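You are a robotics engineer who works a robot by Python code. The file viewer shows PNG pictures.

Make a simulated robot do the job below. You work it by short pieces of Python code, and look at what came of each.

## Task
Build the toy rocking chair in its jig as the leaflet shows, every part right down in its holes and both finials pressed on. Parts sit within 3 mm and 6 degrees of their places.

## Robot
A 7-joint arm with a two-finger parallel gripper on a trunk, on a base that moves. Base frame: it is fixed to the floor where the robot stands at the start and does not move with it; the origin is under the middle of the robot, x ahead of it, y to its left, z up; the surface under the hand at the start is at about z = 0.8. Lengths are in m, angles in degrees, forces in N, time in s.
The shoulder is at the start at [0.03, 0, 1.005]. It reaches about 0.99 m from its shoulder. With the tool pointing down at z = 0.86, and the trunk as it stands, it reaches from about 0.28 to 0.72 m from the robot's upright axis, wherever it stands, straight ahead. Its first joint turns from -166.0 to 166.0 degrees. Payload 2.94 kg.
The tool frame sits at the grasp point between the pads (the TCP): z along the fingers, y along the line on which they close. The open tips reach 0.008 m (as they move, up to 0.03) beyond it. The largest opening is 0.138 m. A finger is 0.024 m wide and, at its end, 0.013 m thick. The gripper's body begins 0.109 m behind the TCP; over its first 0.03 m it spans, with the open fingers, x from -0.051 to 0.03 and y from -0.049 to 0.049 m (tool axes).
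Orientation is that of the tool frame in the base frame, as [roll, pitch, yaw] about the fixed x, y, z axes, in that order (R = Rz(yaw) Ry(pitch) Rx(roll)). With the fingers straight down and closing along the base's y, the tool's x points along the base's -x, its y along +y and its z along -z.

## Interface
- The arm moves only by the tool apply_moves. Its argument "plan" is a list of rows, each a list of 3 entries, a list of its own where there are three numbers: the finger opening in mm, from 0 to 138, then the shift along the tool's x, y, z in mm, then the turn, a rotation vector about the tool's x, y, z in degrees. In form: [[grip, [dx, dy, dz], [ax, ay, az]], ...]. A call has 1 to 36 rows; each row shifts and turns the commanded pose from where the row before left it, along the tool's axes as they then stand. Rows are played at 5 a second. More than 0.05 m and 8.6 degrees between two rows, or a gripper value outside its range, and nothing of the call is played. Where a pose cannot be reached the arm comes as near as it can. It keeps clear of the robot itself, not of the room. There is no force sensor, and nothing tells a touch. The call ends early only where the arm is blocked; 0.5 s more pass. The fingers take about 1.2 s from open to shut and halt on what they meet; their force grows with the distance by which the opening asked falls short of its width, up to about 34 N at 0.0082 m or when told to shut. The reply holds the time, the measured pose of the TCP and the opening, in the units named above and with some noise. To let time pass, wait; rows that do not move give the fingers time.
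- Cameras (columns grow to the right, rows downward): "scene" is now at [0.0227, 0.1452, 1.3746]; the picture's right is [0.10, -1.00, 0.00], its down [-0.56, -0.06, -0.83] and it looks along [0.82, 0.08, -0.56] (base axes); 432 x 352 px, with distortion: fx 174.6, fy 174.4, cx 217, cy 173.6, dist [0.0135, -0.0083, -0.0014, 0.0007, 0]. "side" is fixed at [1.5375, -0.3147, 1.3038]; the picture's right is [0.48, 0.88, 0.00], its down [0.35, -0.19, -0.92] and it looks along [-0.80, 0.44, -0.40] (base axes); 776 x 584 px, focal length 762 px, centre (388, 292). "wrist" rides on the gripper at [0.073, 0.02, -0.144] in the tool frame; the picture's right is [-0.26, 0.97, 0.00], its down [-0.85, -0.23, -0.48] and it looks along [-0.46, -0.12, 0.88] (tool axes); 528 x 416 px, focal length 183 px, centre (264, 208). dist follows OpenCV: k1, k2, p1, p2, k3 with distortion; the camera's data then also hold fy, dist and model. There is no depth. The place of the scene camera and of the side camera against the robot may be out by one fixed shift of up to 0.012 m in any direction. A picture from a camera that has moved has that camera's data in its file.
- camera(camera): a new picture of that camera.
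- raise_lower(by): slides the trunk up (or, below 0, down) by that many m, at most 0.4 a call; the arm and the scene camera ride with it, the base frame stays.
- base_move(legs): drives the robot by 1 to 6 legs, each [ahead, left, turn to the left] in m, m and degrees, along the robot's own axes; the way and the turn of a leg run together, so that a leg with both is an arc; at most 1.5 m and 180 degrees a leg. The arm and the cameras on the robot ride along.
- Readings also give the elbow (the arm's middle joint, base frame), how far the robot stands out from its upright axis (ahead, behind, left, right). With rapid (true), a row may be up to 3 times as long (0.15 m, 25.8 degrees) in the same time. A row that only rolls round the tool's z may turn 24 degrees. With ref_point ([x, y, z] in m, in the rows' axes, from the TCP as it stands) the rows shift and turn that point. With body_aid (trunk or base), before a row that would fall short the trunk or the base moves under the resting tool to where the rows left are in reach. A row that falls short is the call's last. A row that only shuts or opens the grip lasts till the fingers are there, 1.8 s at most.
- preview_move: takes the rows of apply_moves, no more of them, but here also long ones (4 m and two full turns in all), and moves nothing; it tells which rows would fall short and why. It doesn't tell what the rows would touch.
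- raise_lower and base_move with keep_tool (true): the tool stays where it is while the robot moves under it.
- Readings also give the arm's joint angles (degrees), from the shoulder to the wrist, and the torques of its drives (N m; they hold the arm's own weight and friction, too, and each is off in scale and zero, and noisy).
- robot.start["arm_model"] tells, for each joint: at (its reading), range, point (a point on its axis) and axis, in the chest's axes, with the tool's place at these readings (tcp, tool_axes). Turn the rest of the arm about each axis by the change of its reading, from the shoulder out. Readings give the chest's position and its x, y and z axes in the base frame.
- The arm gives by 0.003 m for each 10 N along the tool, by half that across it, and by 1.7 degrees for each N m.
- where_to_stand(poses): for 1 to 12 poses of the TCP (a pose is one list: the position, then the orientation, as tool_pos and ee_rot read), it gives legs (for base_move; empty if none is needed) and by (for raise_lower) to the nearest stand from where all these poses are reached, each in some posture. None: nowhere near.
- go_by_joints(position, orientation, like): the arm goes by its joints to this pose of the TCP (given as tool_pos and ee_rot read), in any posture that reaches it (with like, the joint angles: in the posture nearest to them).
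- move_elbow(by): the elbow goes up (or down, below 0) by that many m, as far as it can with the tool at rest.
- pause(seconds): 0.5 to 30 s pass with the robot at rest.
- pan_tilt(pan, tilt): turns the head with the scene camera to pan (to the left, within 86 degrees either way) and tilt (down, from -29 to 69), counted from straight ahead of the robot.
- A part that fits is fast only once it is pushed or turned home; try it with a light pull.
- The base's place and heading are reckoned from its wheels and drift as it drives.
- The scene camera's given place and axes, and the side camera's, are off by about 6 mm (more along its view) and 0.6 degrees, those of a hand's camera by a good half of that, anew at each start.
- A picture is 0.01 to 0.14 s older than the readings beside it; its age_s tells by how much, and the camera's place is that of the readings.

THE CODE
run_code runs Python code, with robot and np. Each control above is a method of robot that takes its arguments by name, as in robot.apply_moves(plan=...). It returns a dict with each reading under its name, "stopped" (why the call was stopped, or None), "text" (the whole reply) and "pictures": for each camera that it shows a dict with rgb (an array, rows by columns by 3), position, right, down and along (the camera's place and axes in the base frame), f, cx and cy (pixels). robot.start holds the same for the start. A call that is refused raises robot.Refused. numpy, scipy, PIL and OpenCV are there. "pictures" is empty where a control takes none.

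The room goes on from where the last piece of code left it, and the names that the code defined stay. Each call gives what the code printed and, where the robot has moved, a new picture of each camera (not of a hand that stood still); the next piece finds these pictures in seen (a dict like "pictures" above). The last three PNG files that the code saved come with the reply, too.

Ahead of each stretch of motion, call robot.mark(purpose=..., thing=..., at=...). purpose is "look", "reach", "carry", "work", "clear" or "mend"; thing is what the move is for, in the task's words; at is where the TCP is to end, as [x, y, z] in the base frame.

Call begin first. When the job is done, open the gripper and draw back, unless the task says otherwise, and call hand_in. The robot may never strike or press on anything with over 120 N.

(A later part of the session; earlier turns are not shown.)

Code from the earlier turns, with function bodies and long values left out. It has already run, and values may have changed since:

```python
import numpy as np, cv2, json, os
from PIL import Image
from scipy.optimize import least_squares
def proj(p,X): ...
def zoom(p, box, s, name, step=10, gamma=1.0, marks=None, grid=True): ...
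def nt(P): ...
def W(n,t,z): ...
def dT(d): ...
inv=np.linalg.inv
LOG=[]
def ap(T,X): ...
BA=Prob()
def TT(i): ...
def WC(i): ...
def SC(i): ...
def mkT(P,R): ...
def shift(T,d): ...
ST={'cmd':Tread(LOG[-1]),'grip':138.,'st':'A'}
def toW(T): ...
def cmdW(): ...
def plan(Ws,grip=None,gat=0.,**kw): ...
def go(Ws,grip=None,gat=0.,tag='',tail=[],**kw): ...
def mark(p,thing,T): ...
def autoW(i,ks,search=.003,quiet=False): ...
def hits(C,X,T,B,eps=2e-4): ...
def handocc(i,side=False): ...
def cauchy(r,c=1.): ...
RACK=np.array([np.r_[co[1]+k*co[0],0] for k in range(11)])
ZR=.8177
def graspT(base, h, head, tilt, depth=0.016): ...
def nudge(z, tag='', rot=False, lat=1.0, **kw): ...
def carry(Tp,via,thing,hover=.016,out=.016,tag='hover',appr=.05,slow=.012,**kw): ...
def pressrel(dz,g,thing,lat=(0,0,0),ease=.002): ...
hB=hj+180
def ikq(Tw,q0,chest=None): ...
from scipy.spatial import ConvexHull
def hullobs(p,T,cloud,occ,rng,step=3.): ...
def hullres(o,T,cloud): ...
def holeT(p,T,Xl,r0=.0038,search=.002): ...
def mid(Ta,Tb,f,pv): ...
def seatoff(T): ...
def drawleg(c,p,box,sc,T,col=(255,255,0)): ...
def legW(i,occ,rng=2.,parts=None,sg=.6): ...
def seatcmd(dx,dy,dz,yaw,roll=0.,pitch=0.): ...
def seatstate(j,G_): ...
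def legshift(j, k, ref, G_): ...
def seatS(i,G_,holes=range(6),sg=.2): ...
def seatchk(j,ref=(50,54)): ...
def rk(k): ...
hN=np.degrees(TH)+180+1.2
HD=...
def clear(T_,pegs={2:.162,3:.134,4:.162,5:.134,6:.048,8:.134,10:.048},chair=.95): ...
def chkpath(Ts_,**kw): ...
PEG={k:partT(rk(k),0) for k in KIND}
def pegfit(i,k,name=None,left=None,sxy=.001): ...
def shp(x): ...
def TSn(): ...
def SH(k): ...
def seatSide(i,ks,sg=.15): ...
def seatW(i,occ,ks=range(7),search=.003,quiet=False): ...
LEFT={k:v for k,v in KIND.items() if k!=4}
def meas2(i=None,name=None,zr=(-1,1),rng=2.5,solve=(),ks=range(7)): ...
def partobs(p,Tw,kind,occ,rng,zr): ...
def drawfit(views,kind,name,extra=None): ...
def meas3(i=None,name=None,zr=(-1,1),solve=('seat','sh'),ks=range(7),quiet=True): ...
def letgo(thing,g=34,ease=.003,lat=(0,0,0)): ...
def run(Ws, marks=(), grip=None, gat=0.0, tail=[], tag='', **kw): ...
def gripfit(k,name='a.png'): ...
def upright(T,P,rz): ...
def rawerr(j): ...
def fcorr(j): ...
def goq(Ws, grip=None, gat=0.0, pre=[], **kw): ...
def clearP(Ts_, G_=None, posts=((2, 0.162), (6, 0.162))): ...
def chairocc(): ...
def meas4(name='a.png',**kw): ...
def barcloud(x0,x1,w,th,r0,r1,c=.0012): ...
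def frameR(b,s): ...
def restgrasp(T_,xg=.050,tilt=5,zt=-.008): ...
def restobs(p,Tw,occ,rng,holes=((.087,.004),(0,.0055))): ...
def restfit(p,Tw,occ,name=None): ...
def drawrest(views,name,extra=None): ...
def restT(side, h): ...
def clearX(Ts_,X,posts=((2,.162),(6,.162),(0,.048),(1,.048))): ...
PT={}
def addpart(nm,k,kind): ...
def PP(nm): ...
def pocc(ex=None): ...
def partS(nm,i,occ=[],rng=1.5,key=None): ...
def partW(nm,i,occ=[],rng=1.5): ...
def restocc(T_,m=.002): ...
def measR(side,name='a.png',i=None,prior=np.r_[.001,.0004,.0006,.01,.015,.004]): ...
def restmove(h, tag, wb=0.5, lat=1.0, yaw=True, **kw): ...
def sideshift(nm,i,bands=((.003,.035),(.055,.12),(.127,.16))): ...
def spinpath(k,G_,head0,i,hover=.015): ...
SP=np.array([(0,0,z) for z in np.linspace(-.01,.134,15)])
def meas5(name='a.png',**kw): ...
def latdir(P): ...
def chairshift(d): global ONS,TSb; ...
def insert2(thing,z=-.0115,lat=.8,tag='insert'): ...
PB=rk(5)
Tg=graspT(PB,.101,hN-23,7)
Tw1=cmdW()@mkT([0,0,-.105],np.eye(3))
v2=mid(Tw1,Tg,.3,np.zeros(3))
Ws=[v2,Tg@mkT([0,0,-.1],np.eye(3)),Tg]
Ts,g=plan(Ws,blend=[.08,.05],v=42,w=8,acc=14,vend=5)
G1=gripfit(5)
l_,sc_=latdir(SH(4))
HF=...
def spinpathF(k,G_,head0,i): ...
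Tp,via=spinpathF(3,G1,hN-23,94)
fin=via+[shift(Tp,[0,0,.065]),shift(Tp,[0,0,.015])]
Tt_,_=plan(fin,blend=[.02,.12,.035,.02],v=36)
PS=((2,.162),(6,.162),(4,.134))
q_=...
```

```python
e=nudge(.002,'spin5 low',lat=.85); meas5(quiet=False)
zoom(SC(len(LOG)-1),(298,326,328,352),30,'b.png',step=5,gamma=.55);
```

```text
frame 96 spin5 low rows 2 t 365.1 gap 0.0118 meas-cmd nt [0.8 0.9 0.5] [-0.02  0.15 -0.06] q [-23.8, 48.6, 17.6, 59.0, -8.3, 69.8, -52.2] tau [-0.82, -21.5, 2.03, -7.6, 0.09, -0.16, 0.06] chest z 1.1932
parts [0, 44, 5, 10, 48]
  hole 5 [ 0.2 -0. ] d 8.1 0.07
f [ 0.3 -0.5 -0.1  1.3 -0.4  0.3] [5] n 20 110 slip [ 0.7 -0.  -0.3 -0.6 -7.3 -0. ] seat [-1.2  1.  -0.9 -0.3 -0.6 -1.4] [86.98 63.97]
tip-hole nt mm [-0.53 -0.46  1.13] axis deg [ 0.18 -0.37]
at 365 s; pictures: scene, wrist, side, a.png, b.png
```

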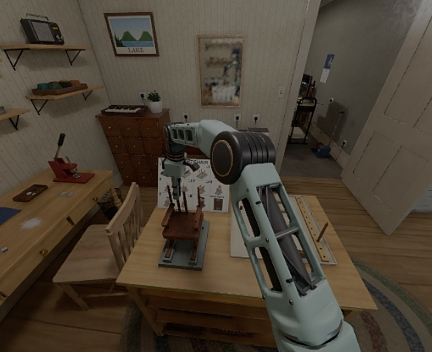

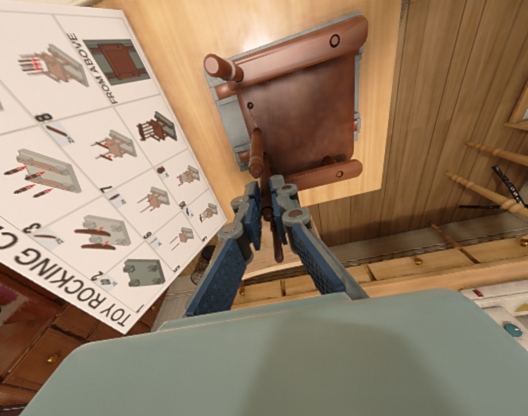

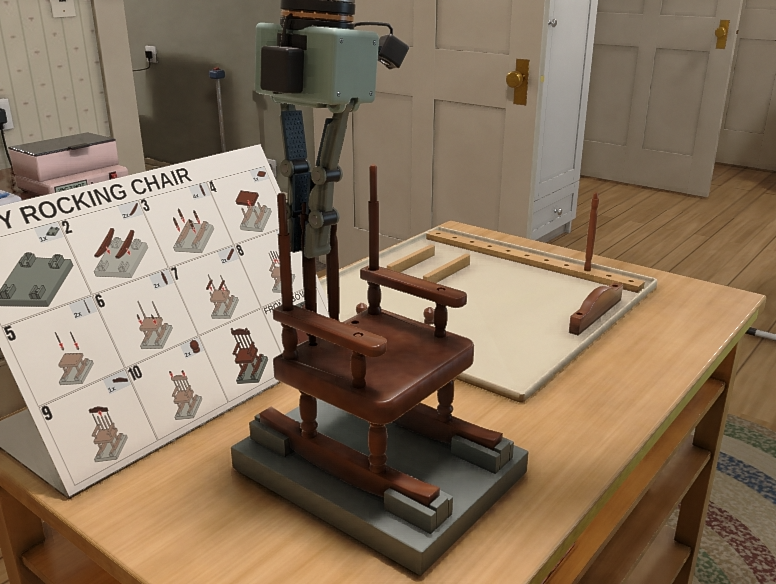

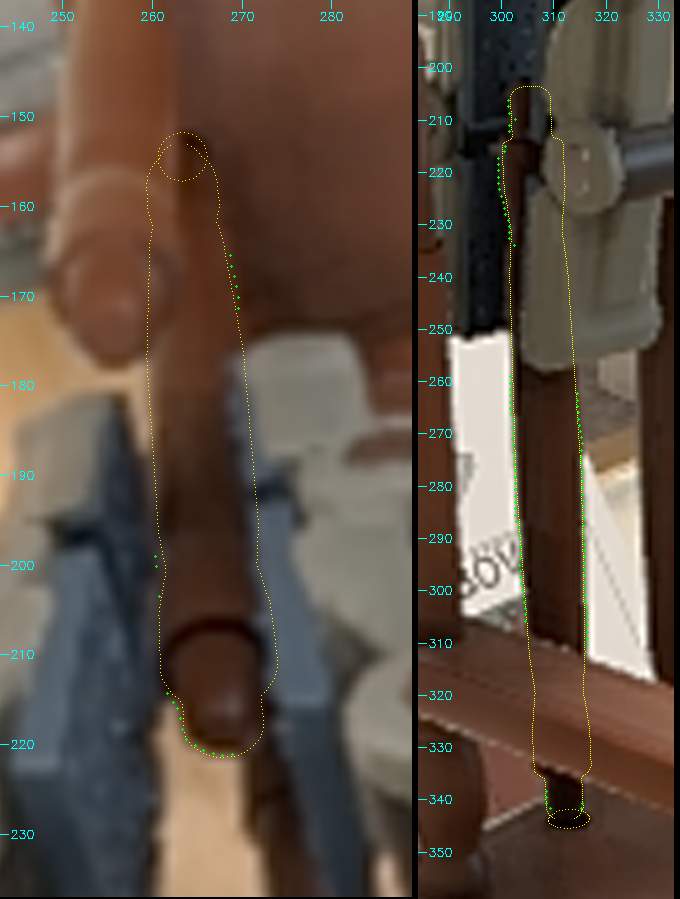

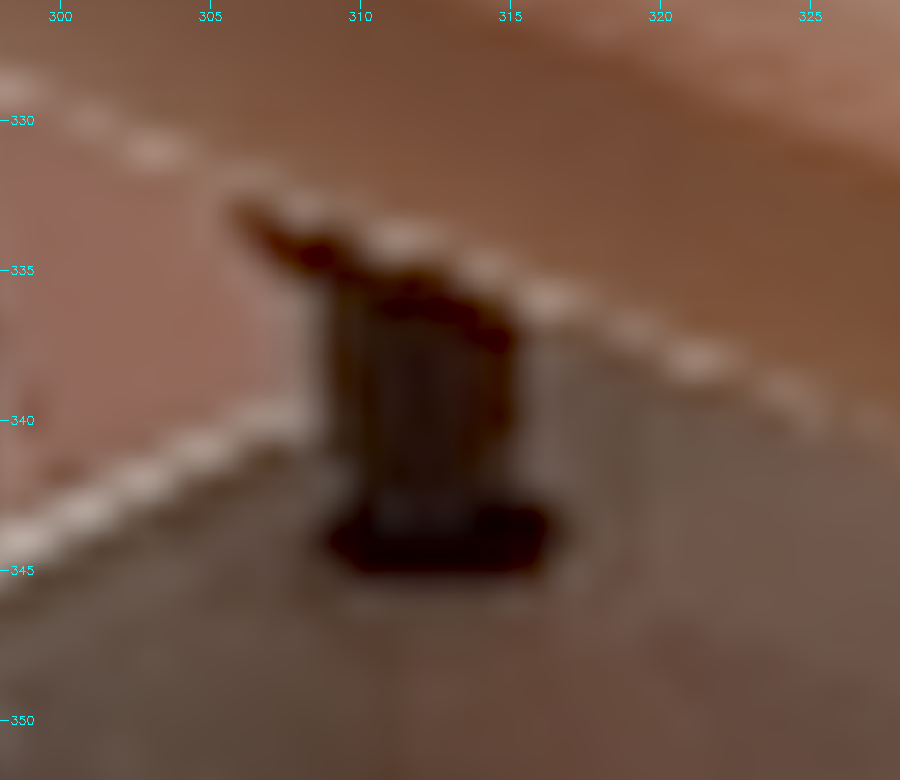

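```python
e=insert2('spindle',z=-.012); meas5(zr=(.001,1))
```

```text
half: z err 1.7 dtau -0.32
frame 97 insert rows 3 t 368.0 gap 0.0118 meas-cmd nt [1.2 1.3 2. ] [-0.01  0.16 -0.13] q [-23.6, 48.9, 17.6, 60.6, -8.4, 68.0, -52.2] tau [-0.48, -21.27, 2.53, -7.28, 0.08, -0.1, 0.06] chest z 1.1932
parts [0, 50, 7, 11, 52]
f [ 0.4 -0.5  0.2  1.3 -0.8  0.1] [5] n 22 95 slip [ 0.7 -0.1 -0.3 -0.7 -7.  -0. ] seat [-1.2  1.  -0.9 -0.3 -0.6 -1.4] [86.98 63.97]
tip-hole nt mm [  0.24   0.44 -10.75] axis deg [ 0.18 -0.34]
at 368 s; pictures: scene, wrist, side, a.png
```

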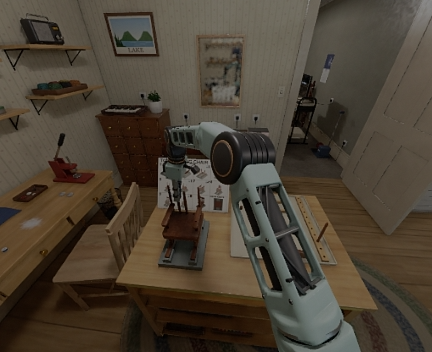

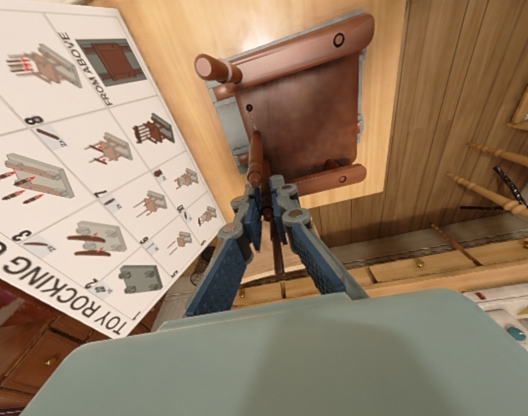

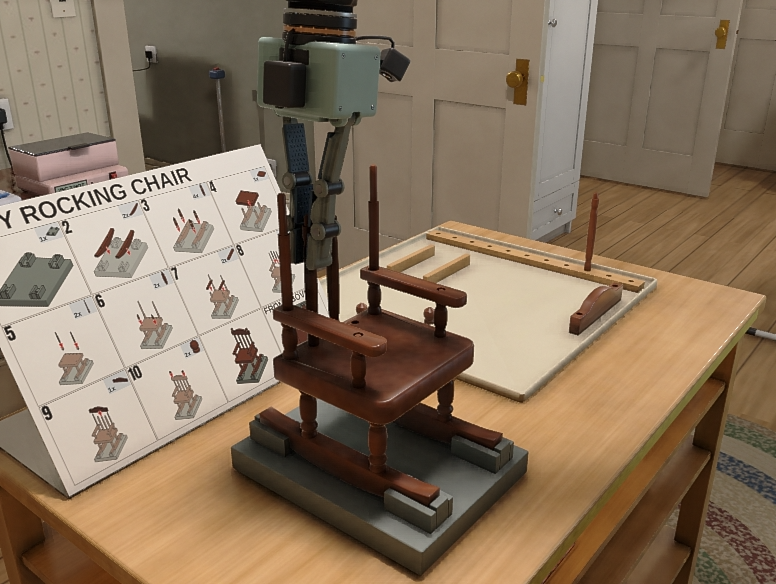

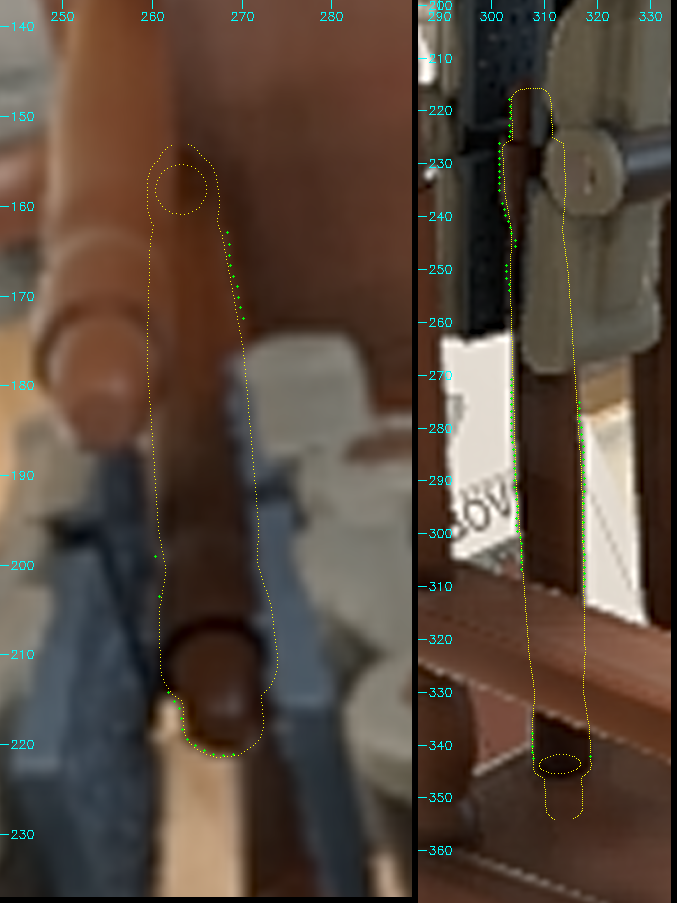

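```python
pressrel(.0015,34,'spindle',ease=.001)
addpart('S3',3,'spin'); BA.f.pop(('pp','S3')); ONS=[(PP(nm),PT[nm][1]) for nm in PT]
PB=(PEG[8][:3,3]+2*ap(PEG[8],[0,0,.1]))/3; PB[2]=ZR; H8=hB+60; Tg=graspT(PB,.101,H8,0); print(ikq(Tg,np.array([22,50,0,70,0,55,-60.])))
Tw1=cmdW()@mkT([0,0,-.098],np.eye(3)); goq([Tw1],v=30,acc=10,vend=24)
v2=mid(Tw1,Tg,.3,np.zeros(3)); v2[:3,3]=W(.87,-.22,1.165)
Ws=[v2,shift(Tg,[0,0,.10]),Tg]
Ts,g=plan(Ws,blend=[.08,.05],v=42,w=8,acc=14,vend=5); print(clearX([toW(T_) for T_ in Ts],HF,((2,.162),(6,.162),(4,.134),(3,.134)))[:8])
mark('reach','spindle',Tg)
e=go(Ws,blend=[.08,.05],v=42,w=8,acc=14,vend=5,tail=[34,0],tag='grip spin8'); G1=gripfit(8)
print({nm:sideshift(nm,len(LOG)-1,((.003,.035),(.055,.12),(.125,.16))) for nm in PT})
```

```text
press tau [-0.41, -20.62, 1.88, -6.1, 0.01, -0.15, 0.08] z err 3.5
(array([ 28.90785067,  52.69964536,   2.0140161 ,  73.86236405,  -1.96881147,  53.50474644, -86.78463614]), np.float64(0.0005353444224478654))
[0.041 0.046 0.023 0.027 0.054 0.091 0.129 0.167]
frame 98 grip spin8 rows 26 t 377.7 gap 0.0124 meas-cmd nt [0.7 1.1 0.3] [-0.26  0.01  0.2 ] q [29.5, 52.7, 2.5, 73.8, -2.2, 53.7, -87.1] tau [-0.54, -21.38, 0.05, -6.5, -0.1, -0.06, 0.06] chest z 1.1932
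G0 [ -1.2  -0.4 114.4]
turnfit n [40, 70] sd [0.16 0.25 0.43 3.63 2.03] bias px [0.13 0.02]
[ 0.9  0.1  0.3  2.  -7.2  0. ]
{'P2': [0.07, -0.03, -0.13], 'P6': [-0.01, -0.05, -0.2], 'A0': [-0.15, None, None], 'A1': [0.2, None, None], 'S4': [-0.21, -0.13, 0.05], 'S3': [None, 0.26, 0.27]}
at 378 s; pictures: scene, wrist, side, a.png
```

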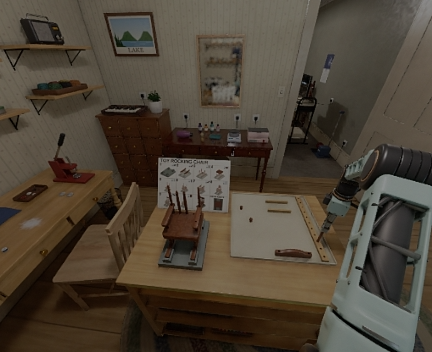

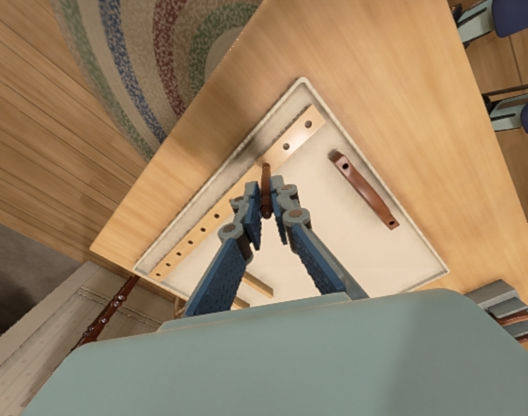

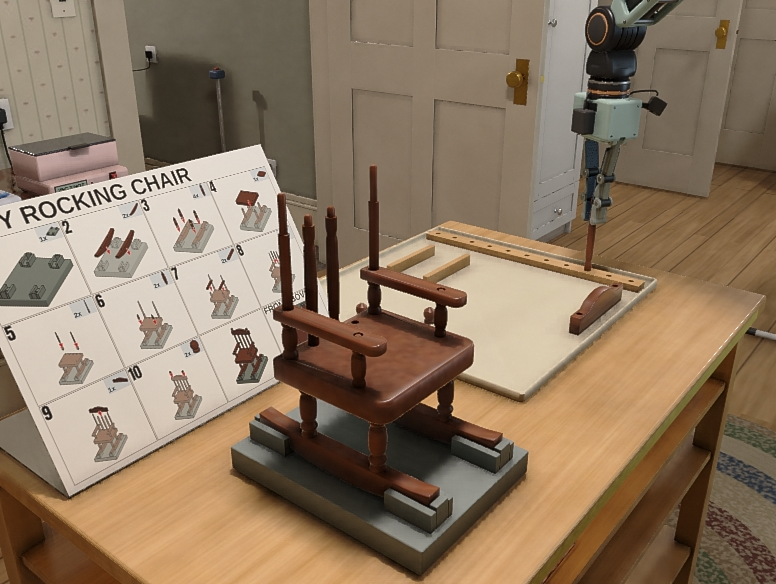

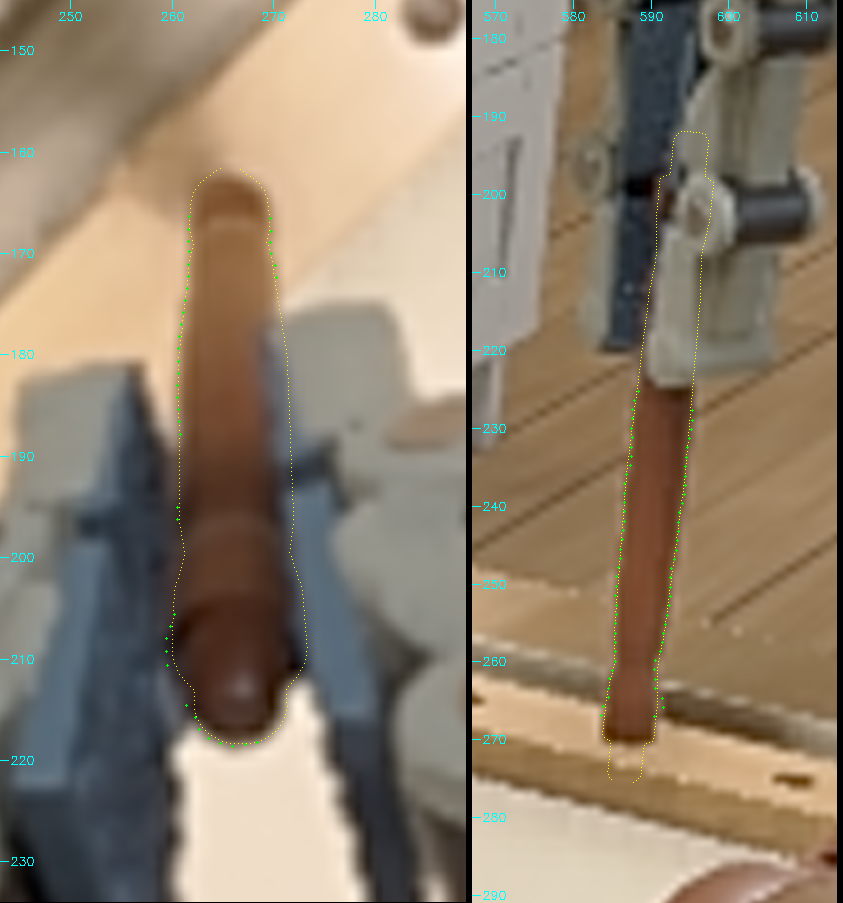

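```python
Tp,via=spinpathF(5,G1,H8,98); via[2]=shift(via[2],W(0,-.012,0)); via[0]=shift(via[0],[0,0,.012])
fin=via+[shift(Tp,[0,0,.068]),shift(Tp,[0,0,.015])]
Tt_,_=plan(fin,blend=[.02,.12,.025,.02],v=34); q_=np.array(ST['r']['joint angles']); PS=((2,.162),(6,.162),(4,.134),(3,.134))
for T_ in Tt_[-14:]:
    q_,e_=ikq(toW(T_),q_); tip=ap(toW(T_)@G1,[0,0,-.01]); print(nt(tip).round(3),clearX([toW(T_)],np.vstack([HF,ap(G1,SP)]),PS)[0],'rest',round(np.hypot(max(0,abs(nt(tip)[1]+.2975)-.011),max(0,tip[2]-.9955)),3),q_.round(0),round(e_,1))
print([nt(ap(toW(T_)@G1,[0,0,-.01])).round(3).tolist() for T_ in Tt_[:7]])
```

```text
[ 0.871 -0.075  0.993] 0.215 rest 0.211 [ -3.  21.   5.  97.  -2.  63. -71.] 0.0
[ 0.875 -0.106  1.003] 0.185 rest 0.181 [ -8.  20.   2.  96.  -0.  64. -70.] 0.0
[ 0.879 -0.137  1.011] 0.155 rest 0.151 [-13.  20.   1.  95.  -0.  65. -68.] 0.0
[ 0.882 -0.168  1.018] 0.124 rest 0.121 [-17.  20.   1.  93.  -0.  67. -66.] 0.0
[ 0.883 -0.2    1.022] 0.095 rest 0.091 [-20.  22.   1.  90.   0.  68. -64.] 0.0
[ 0.884 -0.232  1.024] 0.067 rest 0.061 [-24.  23.   1.  87.   0.  69. -62.] 0.0
[ 0.883 -0.265  1.024] 0.045 rest 0.036 [-27.  26.   0.  84.   0.  70. -60.] 0.0
[ 0.883 -0.298  1.024] 0.04 rest 0.029 [-30.  28.   0.  80.   0.  72. -58.] 0.0
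[ 0.879 -0.326  1.023] 0.038 rest 0.033 [-32.  31.   0.  75.   0.  74. -57.] 0.0
[ 0.857 -0.334  1.017] 0.024 rest 0.033 [-32.  36.   0.  69.   0.  75. -58.] 0.0
[ 0.828 -0.331  1.006] 0.016 rest 0.025 [-30.  40.  -0.  62.   0.  77. -60.] 0.0
[ 0.817 -0.33   0.981] 0.015 rest 0.021 [-30.  43.  -0.  62.   0.  75. -61.] 0.0
[ 0.817 -0.33   0.96 ] 0.015 rest 0.021 [-30.  44.  -0.  64.   0.  72. -61.] 0.0
[ 0.817 -0.33   0.951] 0.015 rest 0.021 [-30.  44.  -0.  65.   0.  71. -61.] 0.0
[[0.814, 0.262, 0.816], [0.815, 0.261, 0.837], [0.817, 0.255, 0.867], [0.821, 0.229, 0.881], [0.826, 0.198, 0.892], [0.831, 0.168, 0.903], [0.836, 0.138, 0.914]]
at 378 s; pictures: none, as the robot has not moved
```

```python
BIAS=W(.0006,0.0012,.001)
e=carry(Tp,via,'spindle',hover=.0145,appr=.054,slow=.012,blend=[.02,.12,.025,.02],v=34,vend=8)
LEFT.pop(8); CUR=dict(G=G1,kind='spin',k=5); meas5(quiet=False)
zoom(SC(len(LOG)-1),(340,302,370,328),30,'b.png',step=5,gamma=.55);
```

```text
frame 99 hover rows 34 t 385.7 gap 0.0124 meas-cmd nt [1.8 2.  1.5] [-0.22 -0.26 -0.28] q [-20.2, 45.0, 17.5, 65.1, -12.4, 71.3, -53.6] tau [-0.59, -20.86, 2.05, -7.24, -0.04, 0.02, 0.05] chest z 1.194
parts [0, 44, 0, 5, 0, 0]
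f [-0.5 -1.2  0.2  0.7 -1.1 -0.2] [] n 14 154 slip [-0.4  0.9  0.1  7.6  3.1 -0. ] seat [-1.2  1.  -0.9 -0.3 -0.6 -1.4] [86.98 63.97]
tip-hole nt mm [-0.14  0.72  4.84] axis deg [-0.01 -0.14]
at 386 s; pictures: scene, wrist, side, a.png, b.png
```

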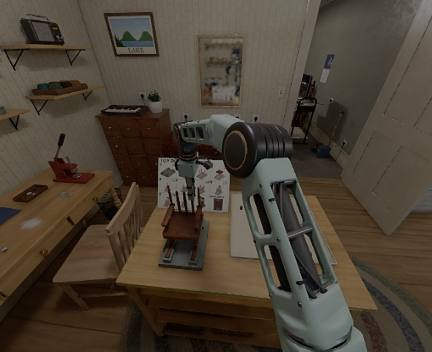

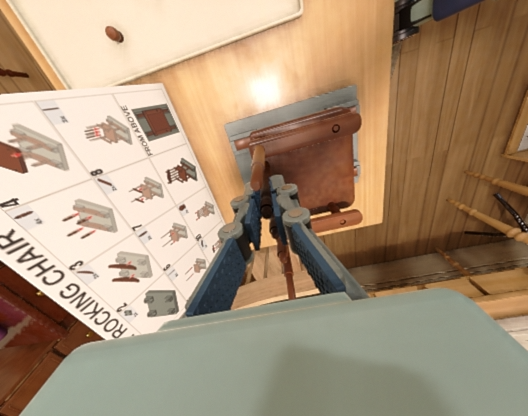

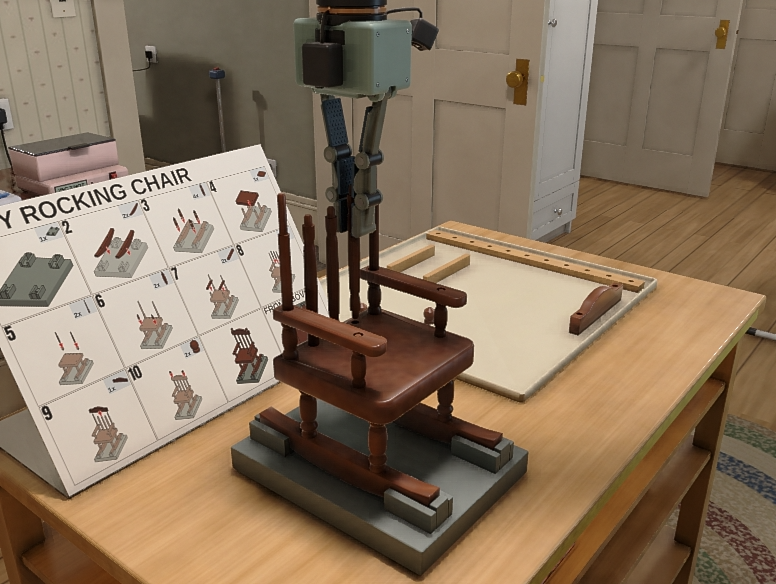

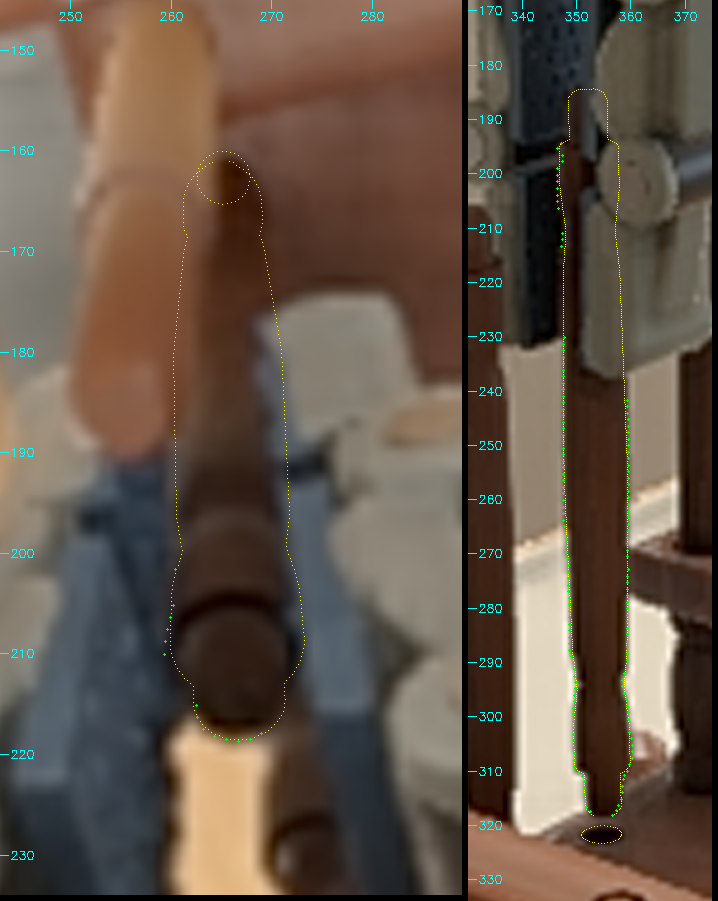

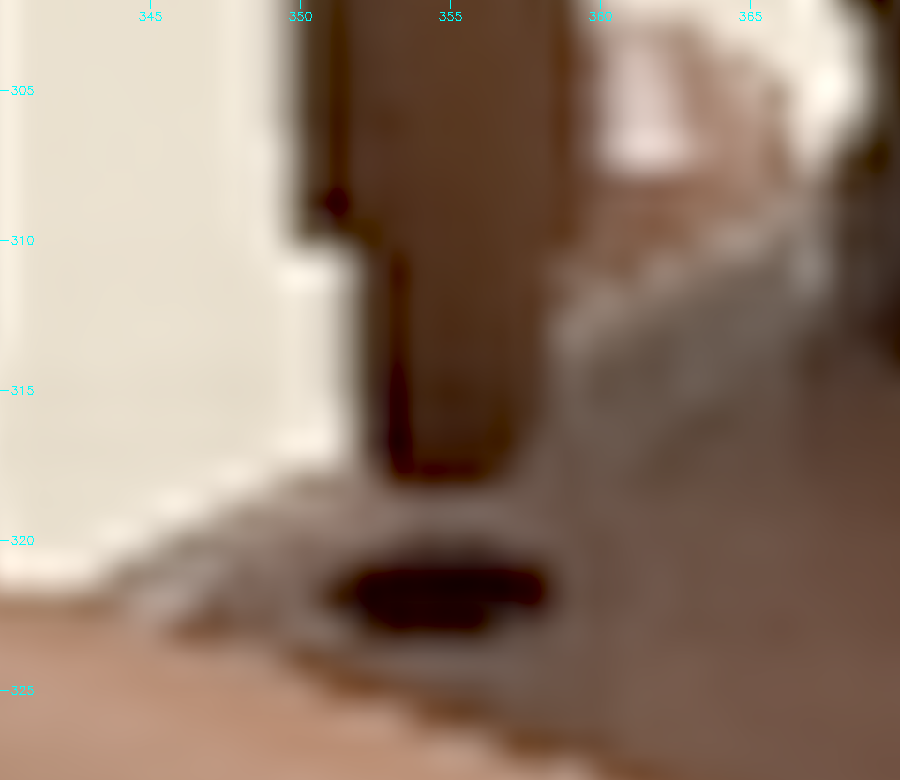

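```python
e=insert2('spindle',z=-.012,lat=.55); meas5(zr=(.001,1))
```

```text
half: z err 0.1 dtau -0.25
frame 100 insert rows 3 t 388.7 gap 0.0124 meas-cmd nt [1.7 0.9 3.4] [-0.17 -0.02 -0.15] q [-20.3, 45.6, 17.3, 66.6, -12.7, 69.1, -53.2] tau [-0.72, -18.92, 2.1, -6.2, 0.15, 0.06, 0.05] chest z 1.194
parts [0, 56, 0, 2, 0, 0]
f [-0.1 -0.5  0.3  0.1 -0.9 -0.2] [] n 9 134 slip [-0.3  1.3  0.  13.3  2.7 -0. ] seat [-1.2  1.  -0.9 -0.3 -0.6 -1.4] [86.98 63.97]
tip-hole nt mm [  0.21   0.16 -10.17] axis deg [ 0.22 -0.52]
at 389 s; pictures: scene, wrist, side, a.png
```

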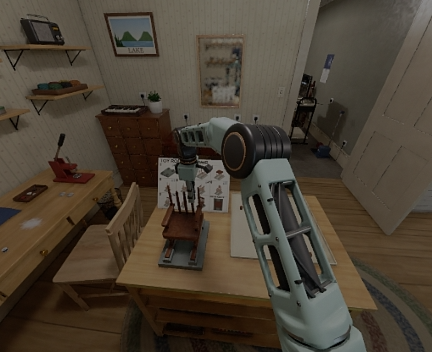

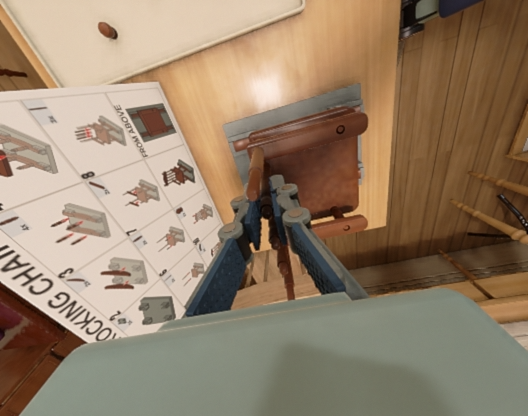

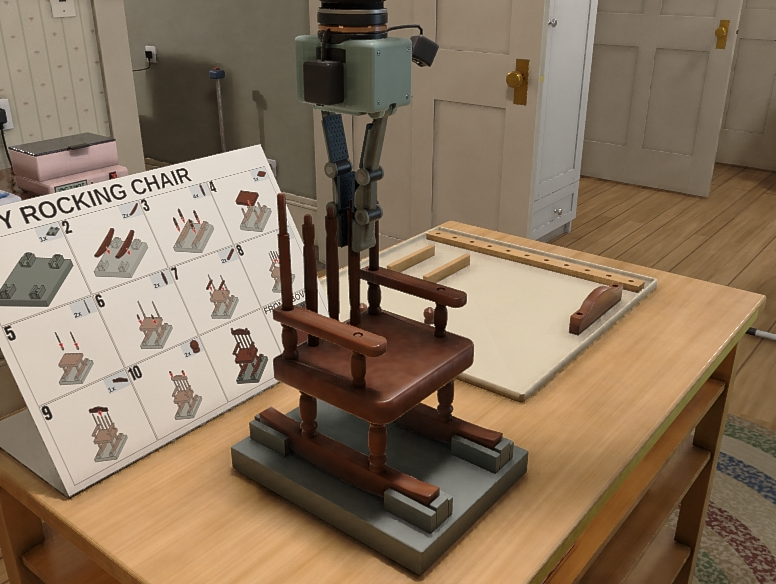

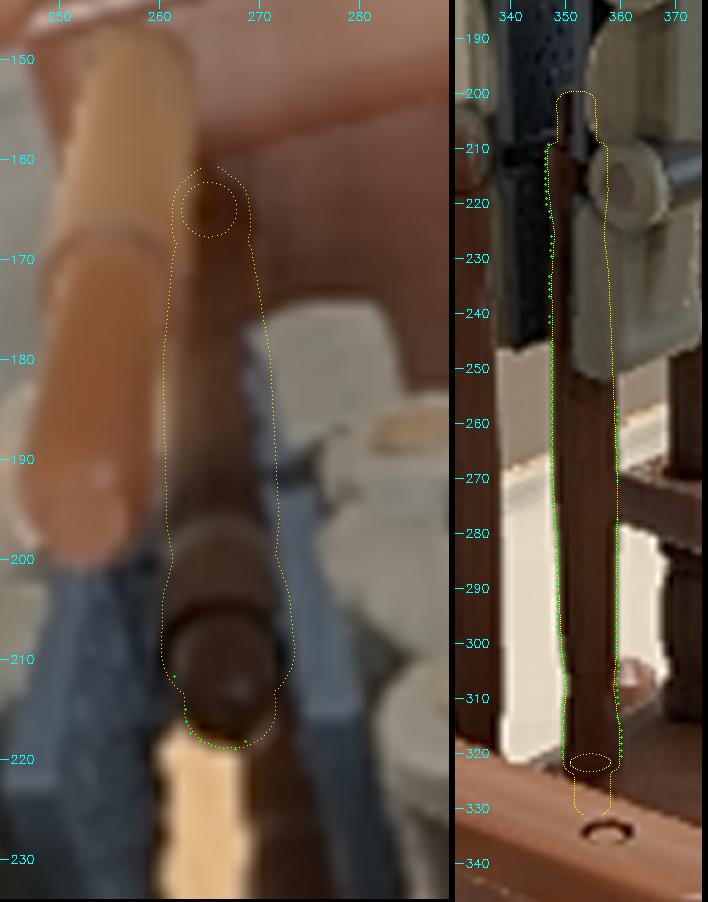

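```python
Image.fromarray(np.hstack([zoom(SC(j),(270,160,390,260),7.5,None,gamma=.7) for j in (99,100)])).save('a.png')
print({nm:sideshift(nm,100,((.003,.035),(.055,.12),(.125,.16))) for nm in PT})
a=zoom(WC(74),(305,90,528,190),8,None,gamma=.75); b=zoom(WC(98),(315,140,415,240),8,None,gamma=.75); c=zoom(WC(85),(85,180,215,290),7.27,None,gamma=.75)
Image.fromarray(np.vstack([a[:, :1740],np.hstack([b[:798],c[:798]])[:, :1740]])).save('b.png')
```

```text
{'P2': [0.06, -0.2, -0.36], 'P6': [-0.07, -0.17, None], 'A0': [-0.2, None, None], 'A1': [0.17, None, None], 'S4': [-0.22, -0.25, -1.05], 'S3': [None, 0.11, 0.24]}
at 389 s; pictures: a.png, b.png
```

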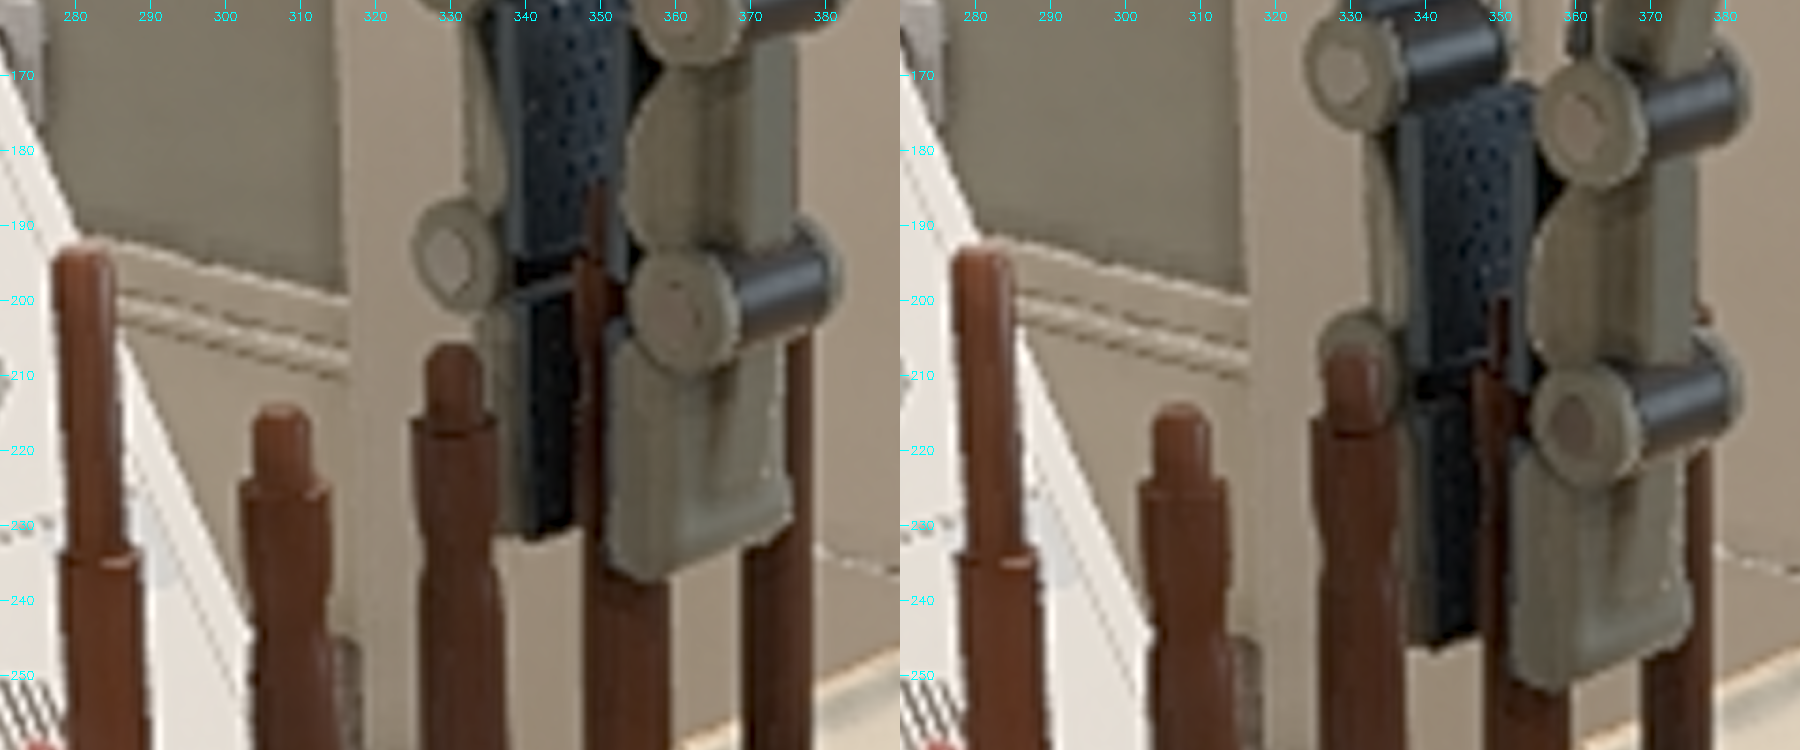

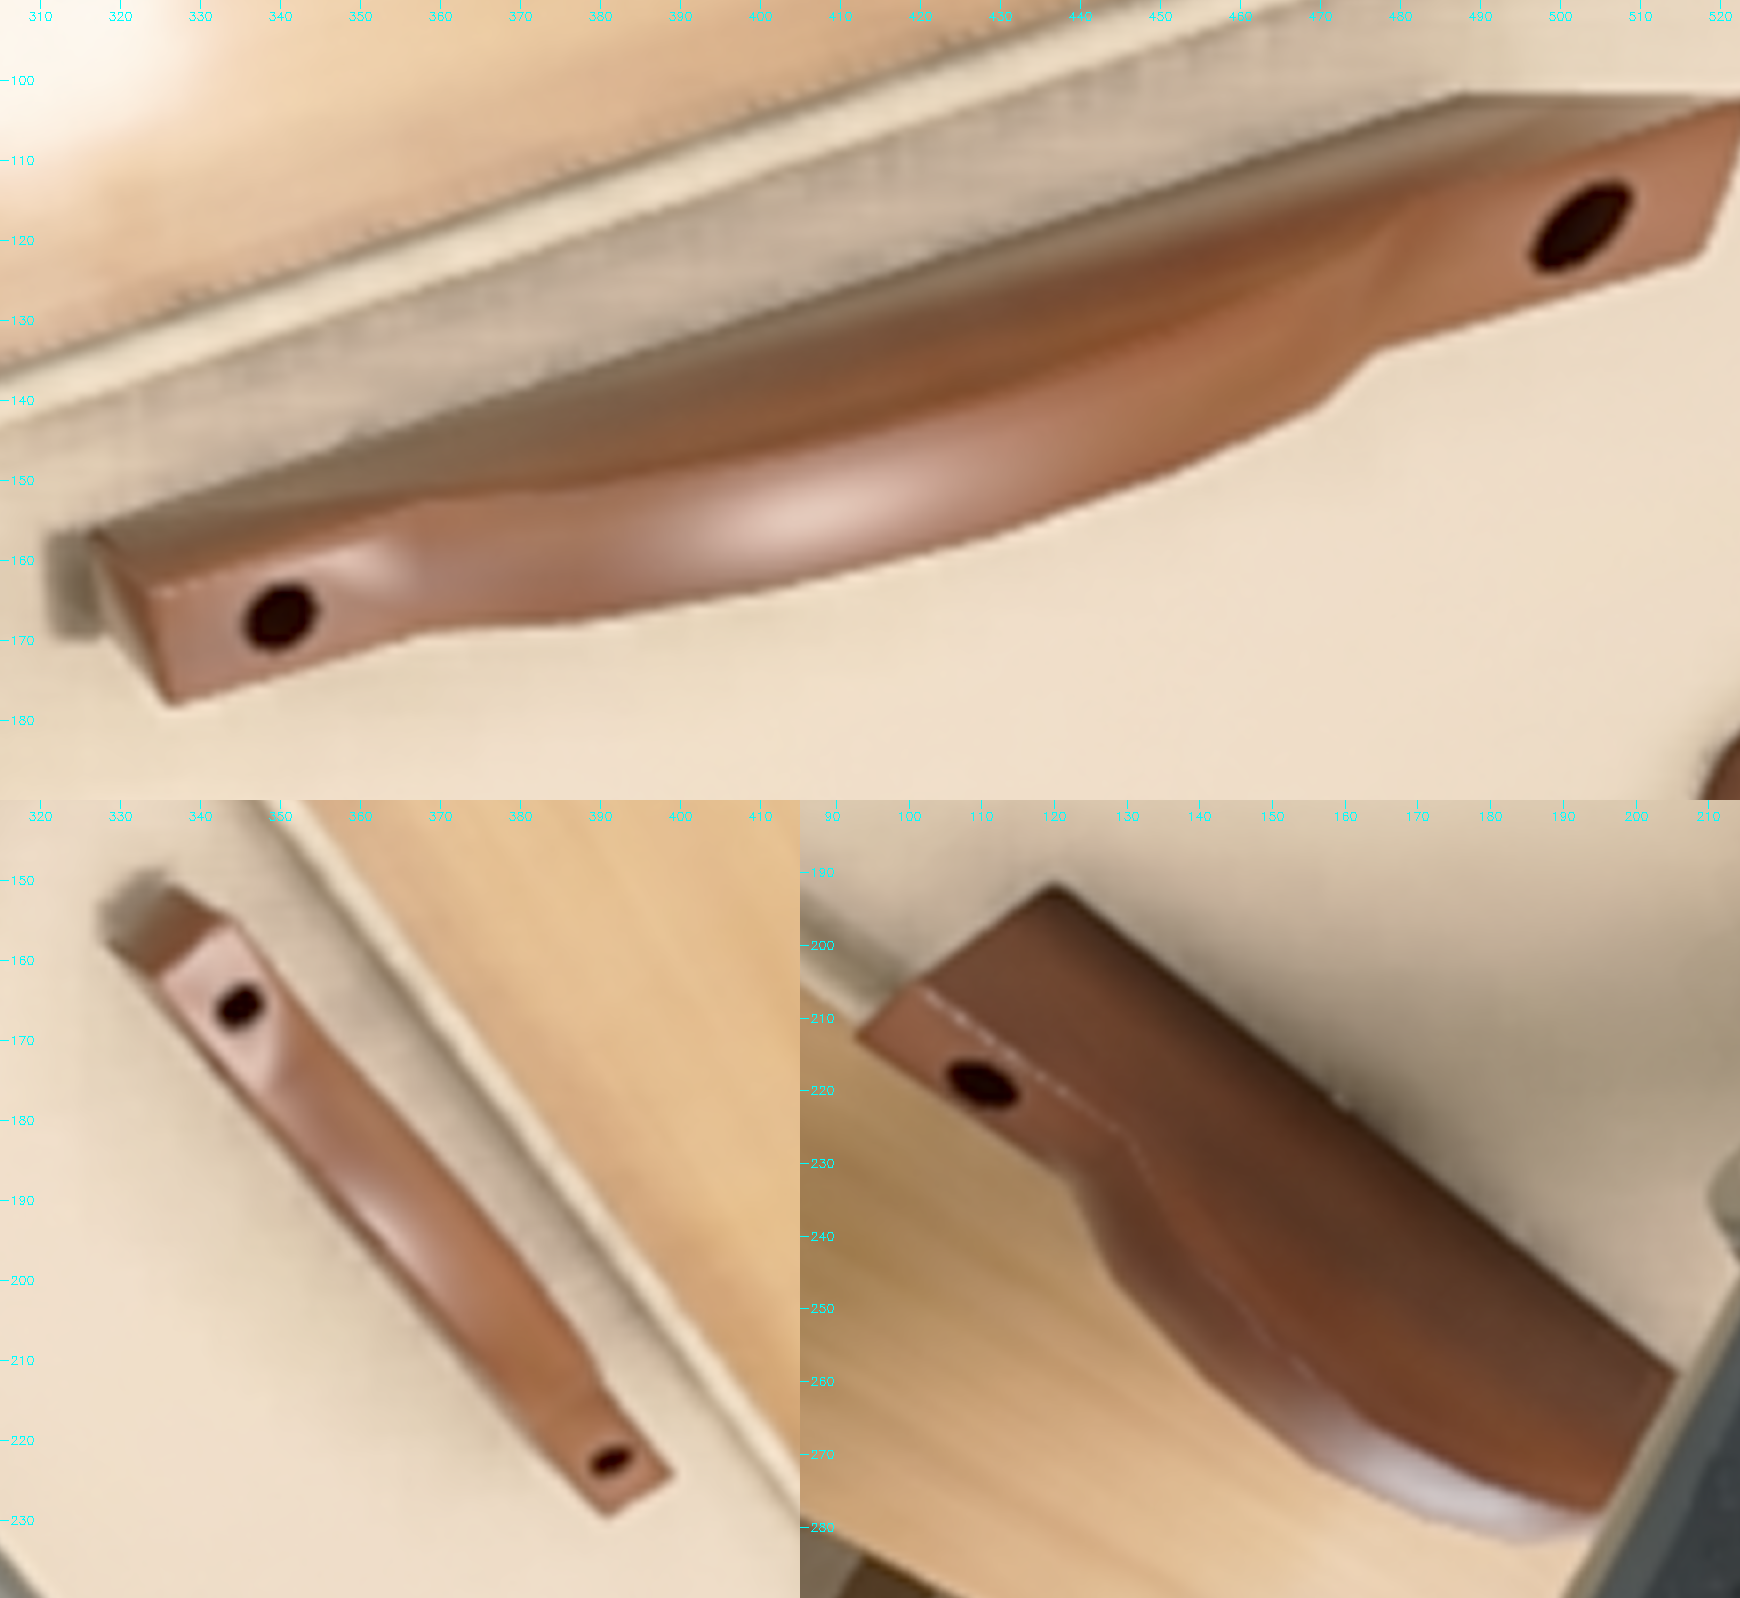

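```python
def boxcloud(L,w,h): return np.array([(x*L,y*w,z*h) for x in (-1,1) for y in (-1,1) for z in (0,1)])
def humpocc(T_,h=.028): return (T_,[((-.05,-.0095,h-.003),(.05,.0095,h+.016))])
csh=np.array([.078,.008,.028,.064])
ca,cb=BA.v['c_a'].copy(),BA.v['c_b'].copy(); TC=frameR(np.r_[((ca+cb)/2)[:2],.8057],cb.copy())
def crestobs(p,Tw,occ,rng,sh=None):
    sh=csh if sh is None else sh
    o=hullobs(p,Tw,boxcloud(*sh[:3]),occ+[humpocc(Tw)],rng,2); Hs=[]; a_=np.linspace(0,2*np.pi,12,endpoint=False)
    for sg in (-1,1):
        X=np.array([sg*sh[3],0,sh[2]]); ring=ap(Tw,X+np.stack([np.cos(a_),np.sin(a_),0*a_],-1)*.005); u=proj(p,ring)
        if u.min()<3 or u[:,0].max()>p['rgb'].shape[1]-4 or any(hits(p['position'],ring,*o_).any() for o_ in occ): continue
        h=holeT(p,Tw,X,r0=.004,search=.002 if rng>2 else .0005)
        if h and h['rms']<.2 and h['n']>=32: Hs.append((sg,h['uv']))
    return o,Hs
for jj in (85,98):
    autoW(jj,['c_a']+['c_b']*(jj==98),search=.003); BA.solve(['f%d'%jj])
vs=[(WC(74),[handocc(74)]),(WC(85),[handocc(85)]),(WC(98),[handocc(98)]),(SC(94),[]),(WC(75),[])]
for rng in (3,1.5,1.2):
    D_=[(p,)+crestobs(p,TC,oc,rng) for p,oc in vs]
    def f(x):
        Tn=TC@dT(np.r_[x[:3],0,0,x[3]]); s_=csh+x[4:]
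        return np.concatenate([cauchy(hullres(o,Tn,boxcloud(*s_[:3]))+.15,.4)/.8 for p,o,Hs in D_]+[cauchy(proj(p,ap(Tn,[sg*s_[3],0,s_[2]]))-u,.4)/.25 for p,o,Hs in D_ for sg,u in Hs]+[x[4:]/.002,[(Tn[2,3]-.8057)/.0003]])
    s=least_squares(f,np.zeros(8),x_scale=1e-3); TC=TC@dT(np.r_[s.x[:3],0,0,s.x[3]]); csh=csh+s.x[4:]
print((csh*1000).round(2),nt(TC[:3,3]).round(4),np.degrees(np.arctan2(*nt(TC[:3,0])[1::-1])).round(2),[(len(o['a']),len(Hs)) for p,o,Hs in D_])
def drawcrest(views,name,extra=None,pad=14):
    ims=[]; a_=np.linspace(0,2*np.pi,50); B_=boxcloud(*csh[:3])
    for p,T_,uv in views:
        u=proj(p,ap(T_,B_)); lo=u.min(0)-pad; hi=u.max(0)+pad; sc=min(12,950/(hi[1]-lo[1]),1000/(hi[0]-lo[0])); box=np.array([int(v) for v in (*lo,*hi)])
        c=zoom(p,box,sc,None,gamma=.7,marks=uv); cv2.polylines(c,[((u[ConvexHull(u).vertices]-box[:2])*sc*16).astype(np.int32)],True,(255,255,0),1,cv2.LINE_AA,4)
        for q_ in proj(p,np.vstack([ap(T_,np.array([sg*csh[3],0,csh[2]])+np.stack([np.cos(a_),np.sin(a_),0*a_],-1)*.004) for sg in (-1,1)])): cv2.circle(c,tuple(int(v) for v in (q_-box[:2])*sc),0,(255,255,0),-1)
        if extra is not None:
            for q_ in extra(p): cv2.circle(c,tuple(int(v) for v in (q_-box[:2])*sc),0,(0,255,255),-1)
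        ims.append(c)
    Hm=max(c.shape[0] for c in ims); Image.fromarray(np.hstack([np.pad(c,((0,Hm-c.shape[0]),(0,6),(0,0))) for c in ims])[:,:2000]).save(name)
drawcrest([(D_[k][0],TC,D_[k][1]['uv']) for k in (0,3)],'a.png')
```

```text
85 c_a [1.4 1. ] d 8.0 rms 0.08 36
98 c_a [ 0.1 -0.8] d 7.0 rms 0.07 36
98 c_b [-0.1 -0.9] d 7.5 rms 0.07 36
[77.25  7.25 27.11 64.05] [0.8935 0.1289 0.8061] 91.08 [(147, 2), (64, 1), (41, 2), (55, 2), (55, 1)]
at 389 s; pictures: a.png
```

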